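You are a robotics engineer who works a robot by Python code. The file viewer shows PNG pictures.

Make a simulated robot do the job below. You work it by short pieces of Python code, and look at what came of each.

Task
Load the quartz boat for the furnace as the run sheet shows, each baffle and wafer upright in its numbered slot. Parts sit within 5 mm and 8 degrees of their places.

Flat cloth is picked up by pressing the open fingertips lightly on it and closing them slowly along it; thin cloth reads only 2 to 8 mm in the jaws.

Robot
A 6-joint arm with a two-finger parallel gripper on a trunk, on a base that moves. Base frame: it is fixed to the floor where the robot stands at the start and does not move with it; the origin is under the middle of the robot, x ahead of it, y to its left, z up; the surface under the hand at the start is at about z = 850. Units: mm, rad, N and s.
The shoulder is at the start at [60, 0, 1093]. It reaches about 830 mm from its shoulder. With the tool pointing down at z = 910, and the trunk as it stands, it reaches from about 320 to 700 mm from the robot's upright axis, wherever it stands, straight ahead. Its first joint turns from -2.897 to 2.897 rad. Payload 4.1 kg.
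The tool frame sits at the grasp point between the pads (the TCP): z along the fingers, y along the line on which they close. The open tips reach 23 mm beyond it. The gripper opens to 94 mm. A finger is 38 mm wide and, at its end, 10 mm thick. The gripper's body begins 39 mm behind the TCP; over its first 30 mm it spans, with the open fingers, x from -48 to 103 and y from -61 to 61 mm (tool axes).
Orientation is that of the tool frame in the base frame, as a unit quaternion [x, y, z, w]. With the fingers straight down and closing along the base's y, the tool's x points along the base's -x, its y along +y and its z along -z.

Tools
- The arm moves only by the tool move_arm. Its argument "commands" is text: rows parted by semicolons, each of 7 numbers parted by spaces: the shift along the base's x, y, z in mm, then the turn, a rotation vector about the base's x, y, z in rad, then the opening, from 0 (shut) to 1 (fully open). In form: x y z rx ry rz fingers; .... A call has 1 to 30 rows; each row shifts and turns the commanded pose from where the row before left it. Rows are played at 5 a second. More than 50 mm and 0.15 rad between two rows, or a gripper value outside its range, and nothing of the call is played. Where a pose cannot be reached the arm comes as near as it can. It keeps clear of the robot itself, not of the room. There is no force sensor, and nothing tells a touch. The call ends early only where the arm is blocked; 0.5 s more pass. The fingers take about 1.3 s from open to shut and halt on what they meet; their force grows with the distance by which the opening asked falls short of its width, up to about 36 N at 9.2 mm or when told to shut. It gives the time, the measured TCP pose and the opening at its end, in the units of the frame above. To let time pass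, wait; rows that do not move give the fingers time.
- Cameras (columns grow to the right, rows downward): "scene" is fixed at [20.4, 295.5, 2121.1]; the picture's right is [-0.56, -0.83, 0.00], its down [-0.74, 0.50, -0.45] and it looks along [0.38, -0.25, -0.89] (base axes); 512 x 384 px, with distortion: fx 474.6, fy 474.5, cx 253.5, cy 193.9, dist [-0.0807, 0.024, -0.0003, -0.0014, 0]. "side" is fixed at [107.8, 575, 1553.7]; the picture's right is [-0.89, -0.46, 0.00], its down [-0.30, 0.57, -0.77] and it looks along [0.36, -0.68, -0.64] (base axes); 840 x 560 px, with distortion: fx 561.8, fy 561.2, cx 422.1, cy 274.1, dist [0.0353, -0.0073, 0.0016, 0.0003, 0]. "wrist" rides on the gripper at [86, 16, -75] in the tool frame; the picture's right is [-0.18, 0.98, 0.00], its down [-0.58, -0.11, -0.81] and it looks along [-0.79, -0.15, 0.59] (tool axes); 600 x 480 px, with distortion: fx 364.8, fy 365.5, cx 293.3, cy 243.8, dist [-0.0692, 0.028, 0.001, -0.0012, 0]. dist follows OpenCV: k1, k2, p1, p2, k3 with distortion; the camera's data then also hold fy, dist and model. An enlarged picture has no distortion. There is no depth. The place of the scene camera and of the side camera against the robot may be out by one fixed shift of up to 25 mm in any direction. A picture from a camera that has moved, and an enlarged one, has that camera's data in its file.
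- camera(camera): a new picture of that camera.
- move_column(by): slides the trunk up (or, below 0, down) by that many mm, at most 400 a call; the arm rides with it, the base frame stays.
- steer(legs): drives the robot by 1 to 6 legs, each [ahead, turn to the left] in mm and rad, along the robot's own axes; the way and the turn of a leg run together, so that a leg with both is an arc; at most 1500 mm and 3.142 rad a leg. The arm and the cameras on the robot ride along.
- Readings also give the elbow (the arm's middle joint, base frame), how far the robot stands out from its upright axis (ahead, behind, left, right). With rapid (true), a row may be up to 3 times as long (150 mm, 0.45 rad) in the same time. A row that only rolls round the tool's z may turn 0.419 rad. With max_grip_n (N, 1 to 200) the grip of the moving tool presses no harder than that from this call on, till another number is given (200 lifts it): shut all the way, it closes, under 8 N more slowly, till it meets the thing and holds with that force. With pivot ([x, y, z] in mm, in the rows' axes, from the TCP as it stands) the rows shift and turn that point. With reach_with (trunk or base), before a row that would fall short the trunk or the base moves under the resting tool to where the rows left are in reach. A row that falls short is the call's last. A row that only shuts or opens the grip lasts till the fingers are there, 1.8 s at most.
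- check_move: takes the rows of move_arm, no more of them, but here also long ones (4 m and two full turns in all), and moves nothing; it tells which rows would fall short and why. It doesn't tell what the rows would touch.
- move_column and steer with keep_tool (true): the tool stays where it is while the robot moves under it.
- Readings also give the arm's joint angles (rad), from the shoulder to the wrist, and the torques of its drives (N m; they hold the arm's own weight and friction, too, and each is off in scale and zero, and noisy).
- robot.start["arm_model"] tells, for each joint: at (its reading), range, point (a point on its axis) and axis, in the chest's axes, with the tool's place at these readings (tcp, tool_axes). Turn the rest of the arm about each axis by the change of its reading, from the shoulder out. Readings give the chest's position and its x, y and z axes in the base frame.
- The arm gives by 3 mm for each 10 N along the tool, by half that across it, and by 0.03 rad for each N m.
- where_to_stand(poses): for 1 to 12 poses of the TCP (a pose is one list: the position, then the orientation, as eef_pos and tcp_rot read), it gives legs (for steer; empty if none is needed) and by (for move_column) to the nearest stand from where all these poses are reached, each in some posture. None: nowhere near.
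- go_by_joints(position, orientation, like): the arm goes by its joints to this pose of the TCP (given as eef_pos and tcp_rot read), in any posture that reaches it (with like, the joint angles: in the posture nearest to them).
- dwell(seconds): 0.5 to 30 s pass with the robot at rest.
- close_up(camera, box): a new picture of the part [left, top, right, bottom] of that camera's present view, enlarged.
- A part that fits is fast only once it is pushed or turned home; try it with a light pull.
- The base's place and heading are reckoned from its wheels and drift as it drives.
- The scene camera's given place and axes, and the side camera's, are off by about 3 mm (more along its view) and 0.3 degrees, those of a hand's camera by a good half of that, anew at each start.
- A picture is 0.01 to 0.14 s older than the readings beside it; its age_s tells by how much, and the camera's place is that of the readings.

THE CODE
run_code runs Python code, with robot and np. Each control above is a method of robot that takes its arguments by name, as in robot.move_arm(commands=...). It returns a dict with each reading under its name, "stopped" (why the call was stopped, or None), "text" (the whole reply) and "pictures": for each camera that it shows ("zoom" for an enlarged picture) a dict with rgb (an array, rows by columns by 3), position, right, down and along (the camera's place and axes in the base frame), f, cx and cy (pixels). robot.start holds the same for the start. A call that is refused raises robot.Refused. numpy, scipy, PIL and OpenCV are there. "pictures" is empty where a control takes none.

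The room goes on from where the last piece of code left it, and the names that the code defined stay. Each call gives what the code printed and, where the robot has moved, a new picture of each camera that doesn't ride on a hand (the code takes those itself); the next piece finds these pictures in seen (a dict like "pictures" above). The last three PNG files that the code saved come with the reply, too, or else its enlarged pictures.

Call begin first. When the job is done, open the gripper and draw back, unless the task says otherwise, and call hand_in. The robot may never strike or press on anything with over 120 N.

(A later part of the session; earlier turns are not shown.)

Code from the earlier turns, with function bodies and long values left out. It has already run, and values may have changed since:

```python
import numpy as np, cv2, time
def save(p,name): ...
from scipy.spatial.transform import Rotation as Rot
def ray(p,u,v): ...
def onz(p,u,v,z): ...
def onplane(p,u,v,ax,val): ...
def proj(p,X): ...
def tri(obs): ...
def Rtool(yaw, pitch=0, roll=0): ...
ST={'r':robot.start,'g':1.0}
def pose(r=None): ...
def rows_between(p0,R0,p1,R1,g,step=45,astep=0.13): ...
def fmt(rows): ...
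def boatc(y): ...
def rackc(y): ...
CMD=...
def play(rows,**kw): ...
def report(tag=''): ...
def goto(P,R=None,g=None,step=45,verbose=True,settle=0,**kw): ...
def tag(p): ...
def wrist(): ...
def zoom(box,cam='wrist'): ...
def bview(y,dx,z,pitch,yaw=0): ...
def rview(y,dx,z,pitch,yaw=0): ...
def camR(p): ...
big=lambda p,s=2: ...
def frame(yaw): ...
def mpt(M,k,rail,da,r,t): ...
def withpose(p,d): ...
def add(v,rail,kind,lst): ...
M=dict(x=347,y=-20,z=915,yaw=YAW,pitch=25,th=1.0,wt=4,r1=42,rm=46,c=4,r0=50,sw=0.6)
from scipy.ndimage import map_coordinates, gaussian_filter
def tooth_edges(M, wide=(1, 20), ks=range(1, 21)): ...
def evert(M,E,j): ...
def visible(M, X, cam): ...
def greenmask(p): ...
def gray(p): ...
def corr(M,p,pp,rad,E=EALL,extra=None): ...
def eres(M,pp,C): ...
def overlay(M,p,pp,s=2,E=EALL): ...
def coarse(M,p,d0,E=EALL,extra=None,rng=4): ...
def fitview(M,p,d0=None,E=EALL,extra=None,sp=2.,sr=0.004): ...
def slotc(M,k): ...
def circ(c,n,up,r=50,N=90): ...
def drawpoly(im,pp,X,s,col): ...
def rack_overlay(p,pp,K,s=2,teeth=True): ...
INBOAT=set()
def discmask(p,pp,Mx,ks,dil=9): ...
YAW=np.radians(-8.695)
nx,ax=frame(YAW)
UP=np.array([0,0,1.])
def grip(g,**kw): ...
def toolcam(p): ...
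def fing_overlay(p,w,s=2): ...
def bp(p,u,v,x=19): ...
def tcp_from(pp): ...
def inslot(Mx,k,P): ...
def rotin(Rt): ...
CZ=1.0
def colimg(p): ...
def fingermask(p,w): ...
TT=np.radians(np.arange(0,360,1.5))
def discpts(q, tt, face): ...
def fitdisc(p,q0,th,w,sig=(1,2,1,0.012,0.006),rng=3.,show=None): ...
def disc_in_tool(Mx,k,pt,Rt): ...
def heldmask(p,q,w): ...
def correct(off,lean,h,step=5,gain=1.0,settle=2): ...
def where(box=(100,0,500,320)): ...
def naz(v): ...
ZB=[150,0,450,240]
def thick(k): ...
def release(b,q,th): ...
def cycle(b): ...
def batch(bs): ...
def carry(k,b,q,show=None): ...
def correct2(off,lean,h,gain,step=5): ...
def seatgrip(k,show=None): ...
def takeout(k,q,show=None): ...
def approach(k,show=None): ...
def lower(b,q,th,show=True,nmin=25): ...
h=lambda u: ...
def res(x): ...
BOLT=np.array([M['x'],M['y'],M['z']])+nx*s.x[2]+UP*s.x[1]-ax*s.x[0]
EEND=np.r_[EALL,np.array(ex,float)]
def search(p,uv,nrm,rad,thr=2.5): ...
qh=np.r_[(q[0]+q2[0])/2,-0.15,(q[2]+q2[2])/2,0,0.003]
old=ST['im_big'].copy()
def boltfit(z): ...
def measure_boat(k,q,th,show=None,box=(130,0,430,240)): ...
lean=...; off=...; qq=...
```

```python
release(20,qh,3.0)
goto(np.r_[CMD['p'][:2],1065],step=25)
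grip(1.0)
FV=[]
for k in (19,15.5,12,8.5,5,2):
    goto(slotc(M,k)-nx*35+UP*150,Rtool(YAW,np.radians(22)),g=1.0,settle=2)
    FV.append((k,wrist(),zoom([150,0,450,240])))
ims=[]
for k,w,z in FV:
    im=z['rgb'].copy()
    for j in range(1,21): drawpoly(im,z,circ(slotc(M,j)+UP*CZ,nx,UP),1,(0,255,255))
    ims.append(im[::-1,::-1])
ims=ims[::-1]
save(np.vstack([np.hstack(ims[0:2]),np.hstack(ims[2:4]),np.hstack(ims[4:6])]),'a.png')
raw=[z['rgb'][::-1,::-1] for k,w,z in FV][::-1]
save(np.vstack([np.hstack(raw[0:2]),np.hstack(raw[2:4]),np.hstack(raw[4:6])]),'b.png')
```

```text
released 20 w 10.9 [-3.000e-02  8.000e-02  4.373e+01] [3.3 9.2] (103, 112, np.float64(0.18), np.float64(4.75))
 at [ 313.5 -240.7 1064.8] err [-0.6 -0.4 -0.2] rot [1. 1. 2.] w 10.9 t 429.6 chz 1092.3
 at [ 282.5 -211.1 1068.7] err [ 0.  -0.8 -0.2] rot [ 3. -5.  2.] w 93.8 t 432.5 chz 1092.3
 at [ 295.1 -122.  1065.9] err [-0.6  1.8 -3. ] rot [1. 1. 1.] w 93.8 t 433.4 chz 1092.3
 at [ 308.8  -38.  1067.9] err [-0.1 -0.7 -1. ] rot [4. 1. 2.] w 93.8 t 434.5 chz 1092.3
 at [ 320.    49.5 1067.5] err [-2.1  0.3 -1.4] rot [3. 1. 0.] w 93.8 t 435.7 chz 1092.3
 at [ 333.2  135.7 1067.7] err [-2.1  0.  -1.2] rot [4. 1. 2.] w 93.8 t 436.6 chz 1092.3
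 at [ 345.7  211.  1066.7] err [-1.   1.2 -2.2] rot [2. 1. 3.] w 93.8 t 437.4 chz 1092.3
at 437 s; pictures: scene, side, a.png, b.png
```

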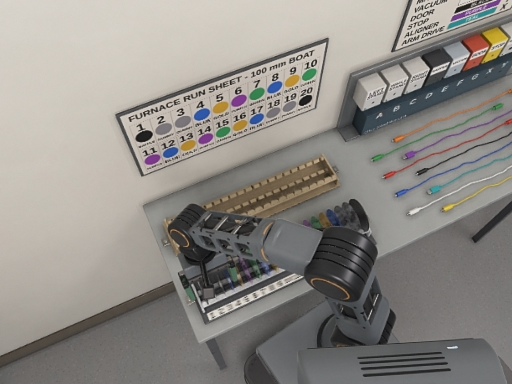

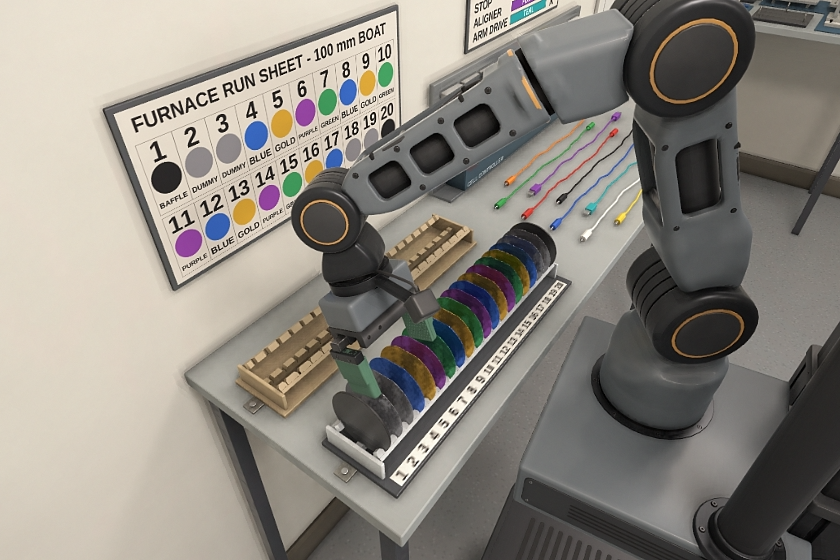

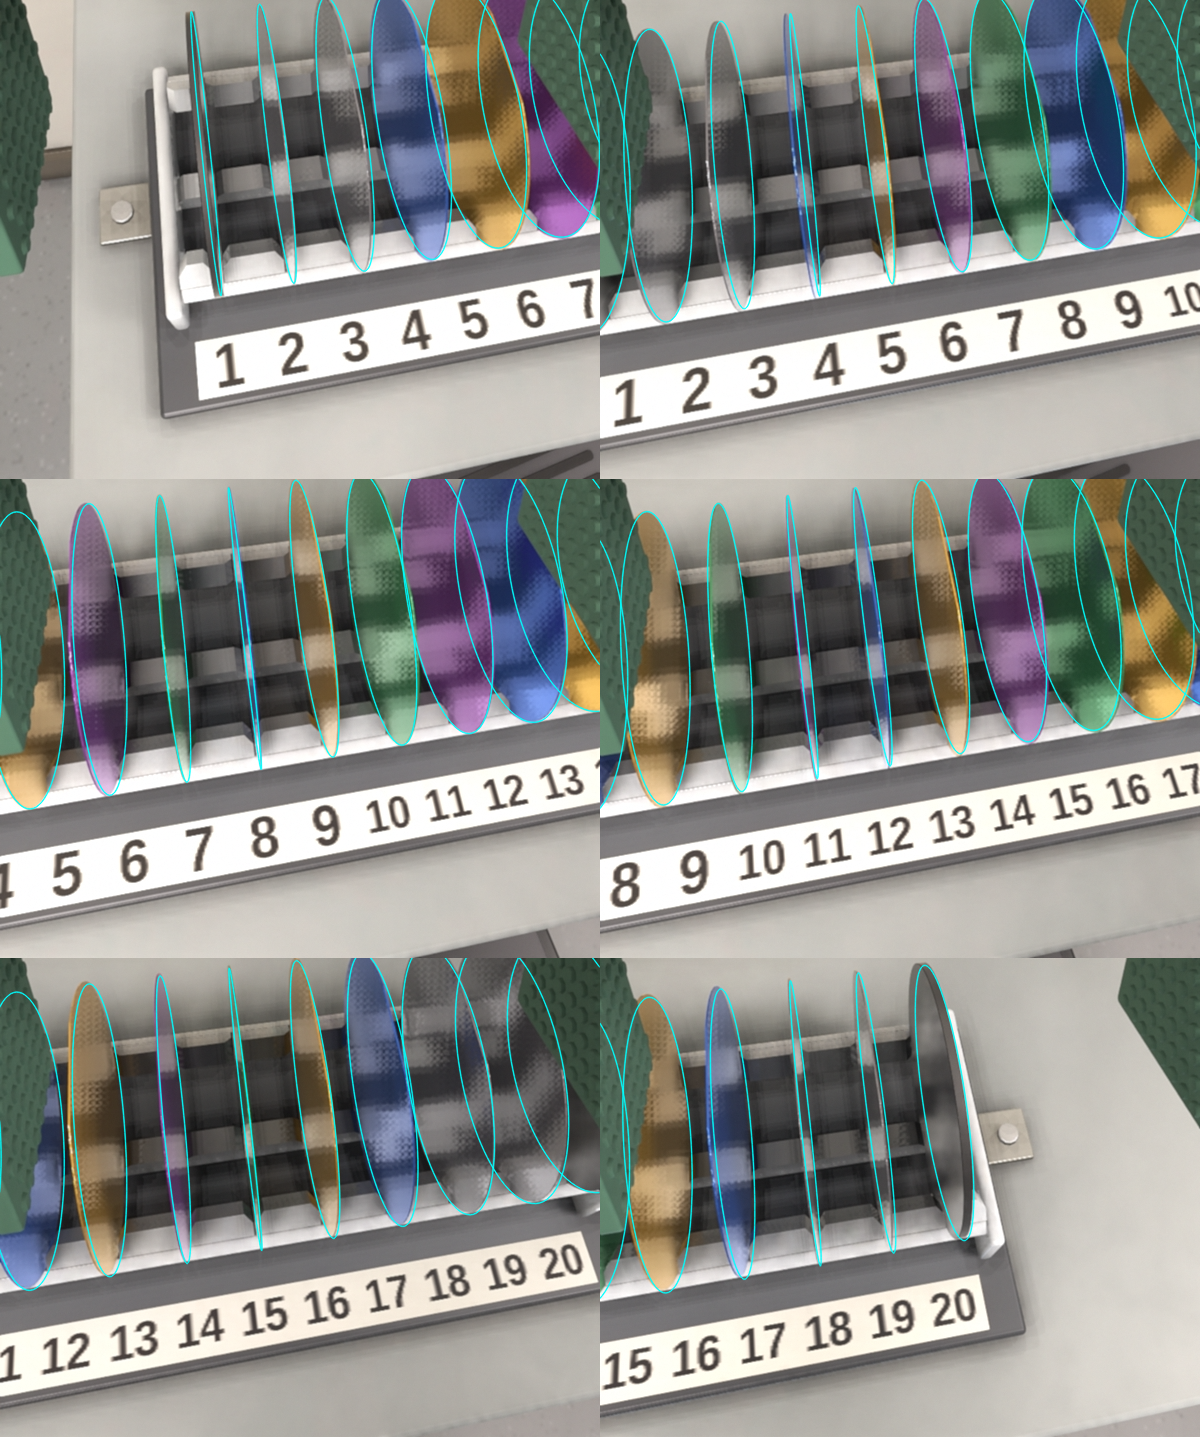

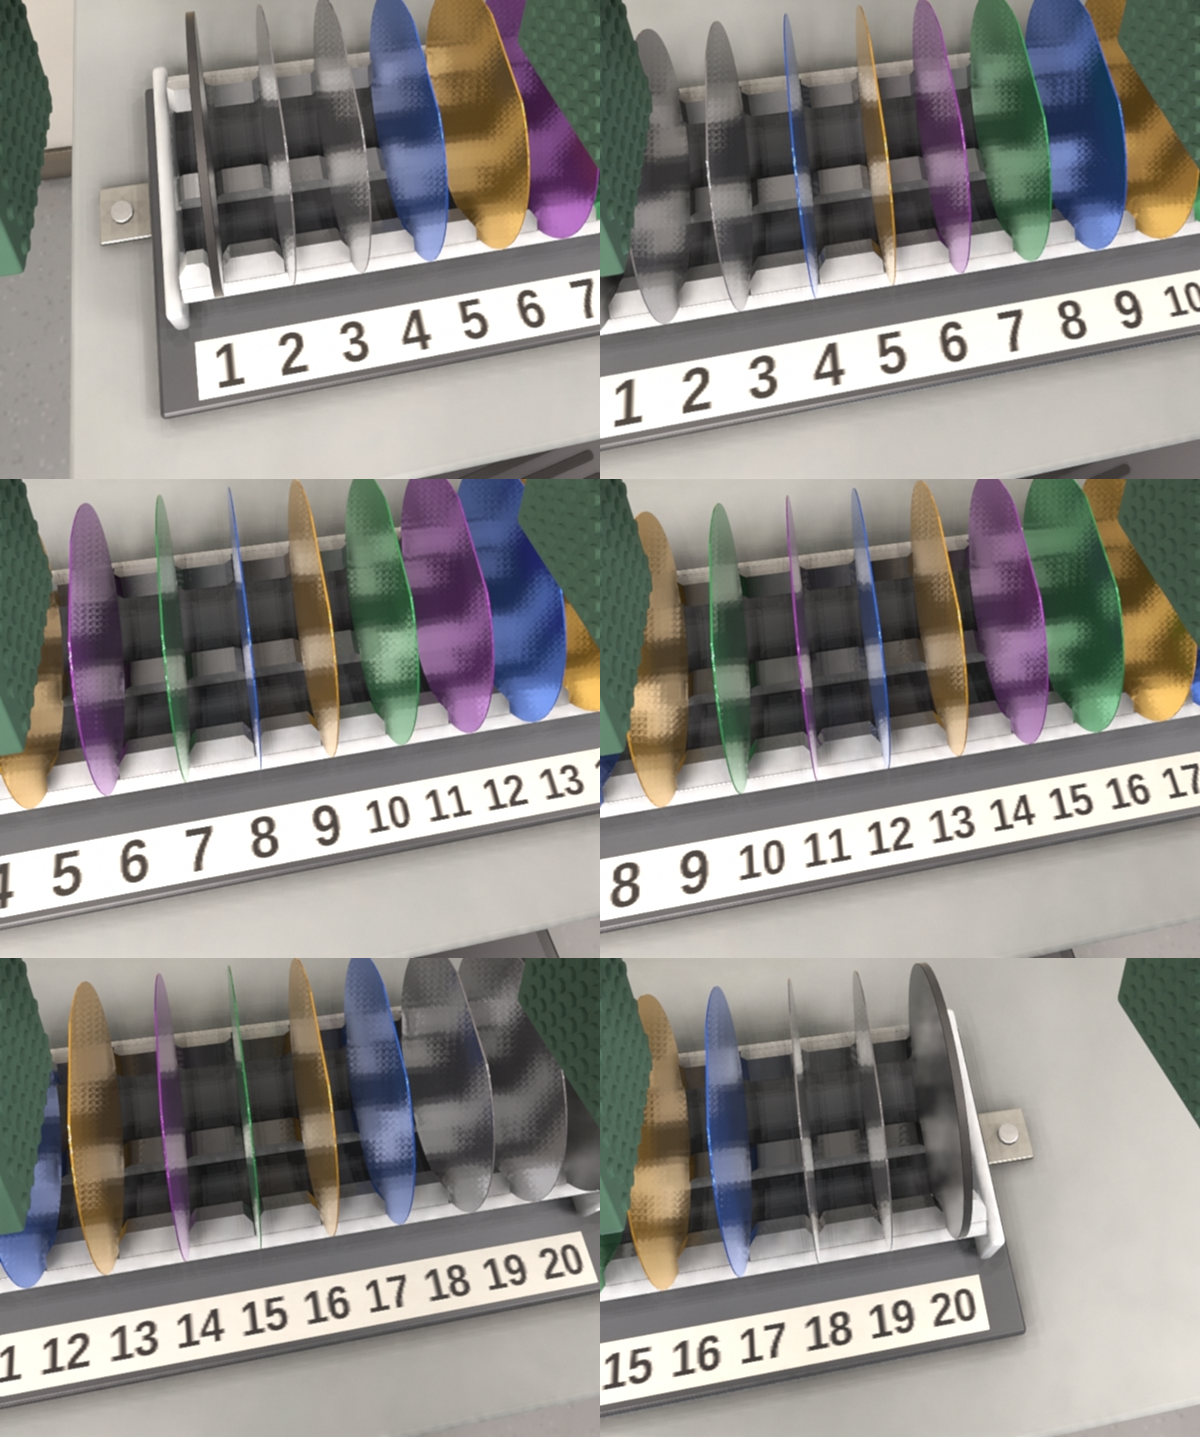

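```python
goto(np.r_[CMD['p'][:2],1187],Rtool(YAW),g=1.0,step=30)
goto((322,-264,1187),Rtool(0),g=1.0,step=40,settle=2)
ST['r']=robot.dwell(seconds=2)
z=zoom([310,205,590,505],'side'); save(big(z,1.5),'a.png')
z=zoom([90,0,420,300],'side'); save(z,'b.png')
print(ST['r']['width'],ST['r']['eef_pos'])
```

```text
at [ 346.1  209.3 1184.8] err [-0.6 -0.5 -2.2] rot [ 2. -0. -0.] w 93.8 t 438.7 chz 1092.2
 at [ 322.3 -266.8 1187.3] err [ 0.3 -2.8  0.3] rot [ 2.  2. -4.] w 93.8 t 441.7 chz 1092.3
93.8 [322.5, -266.5, 1187.3]
at 444 s; pictures: scene, side, a.png, b.png
```

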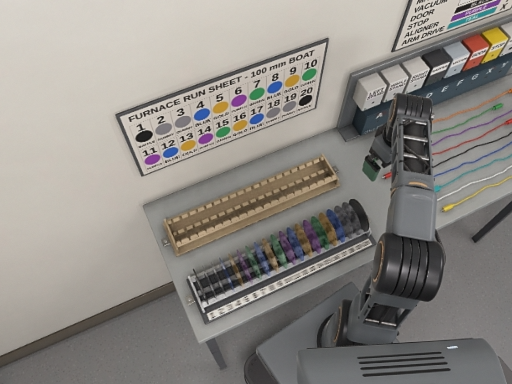

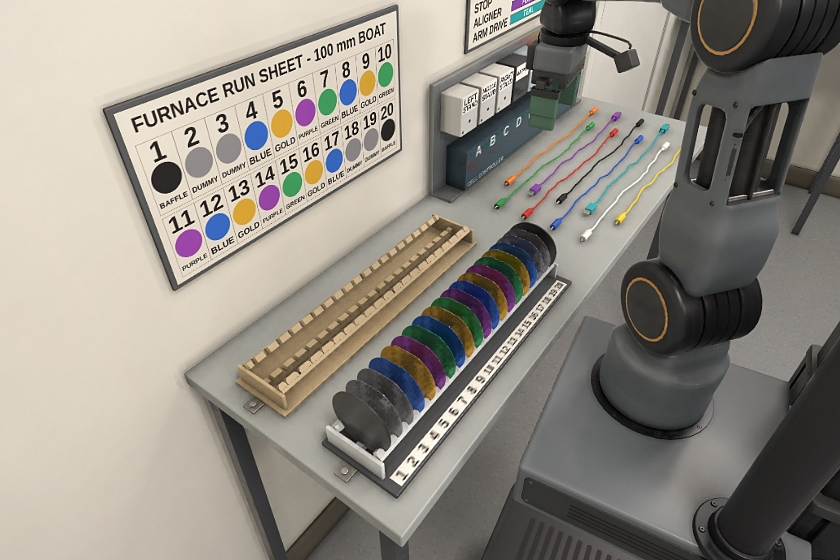

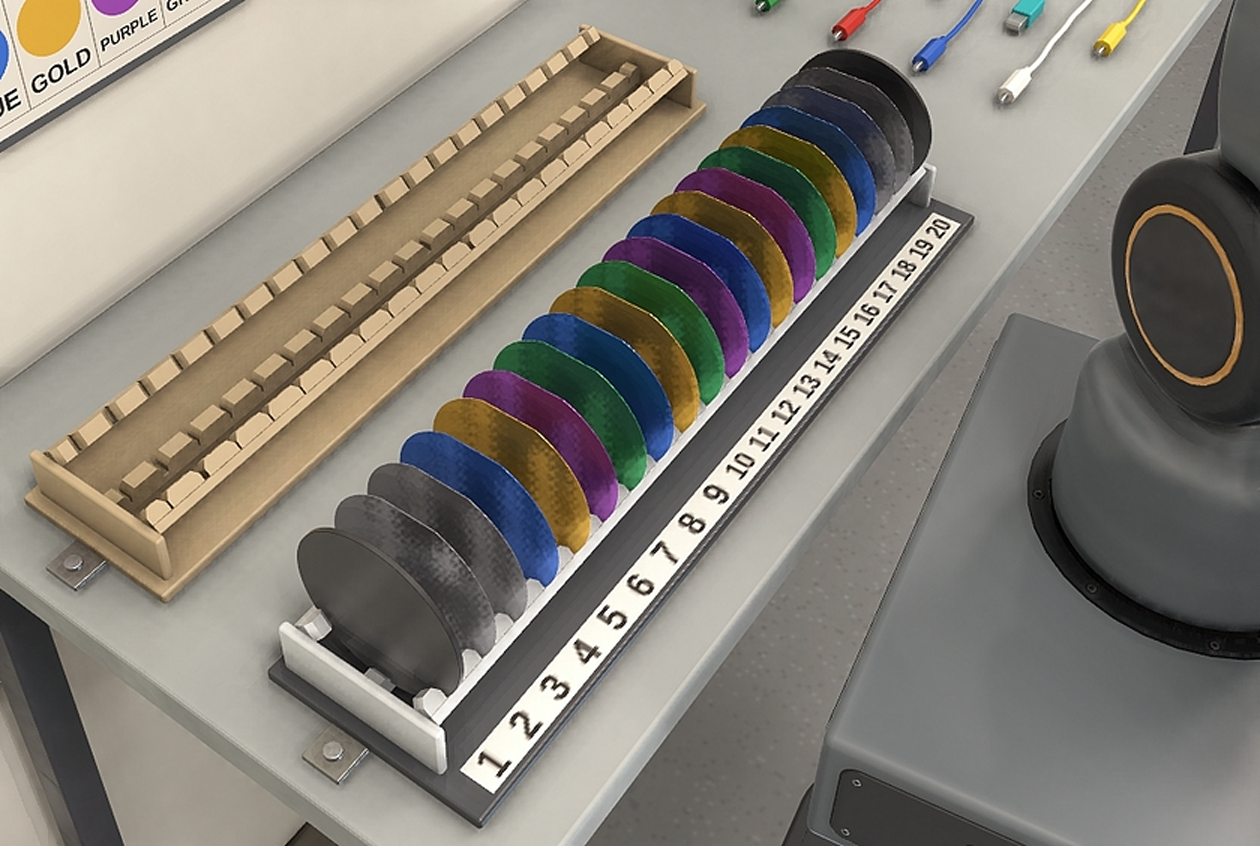

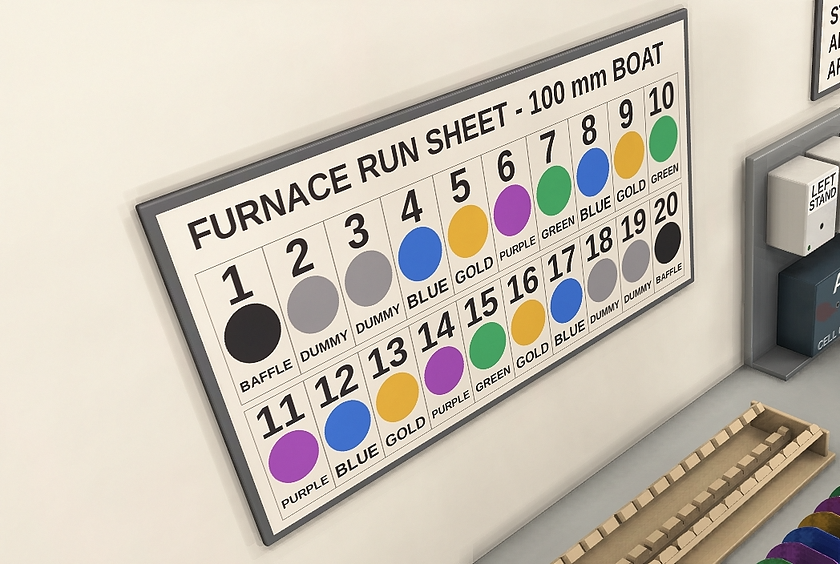

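Request:
hand_in()

```text
Handed in.
```

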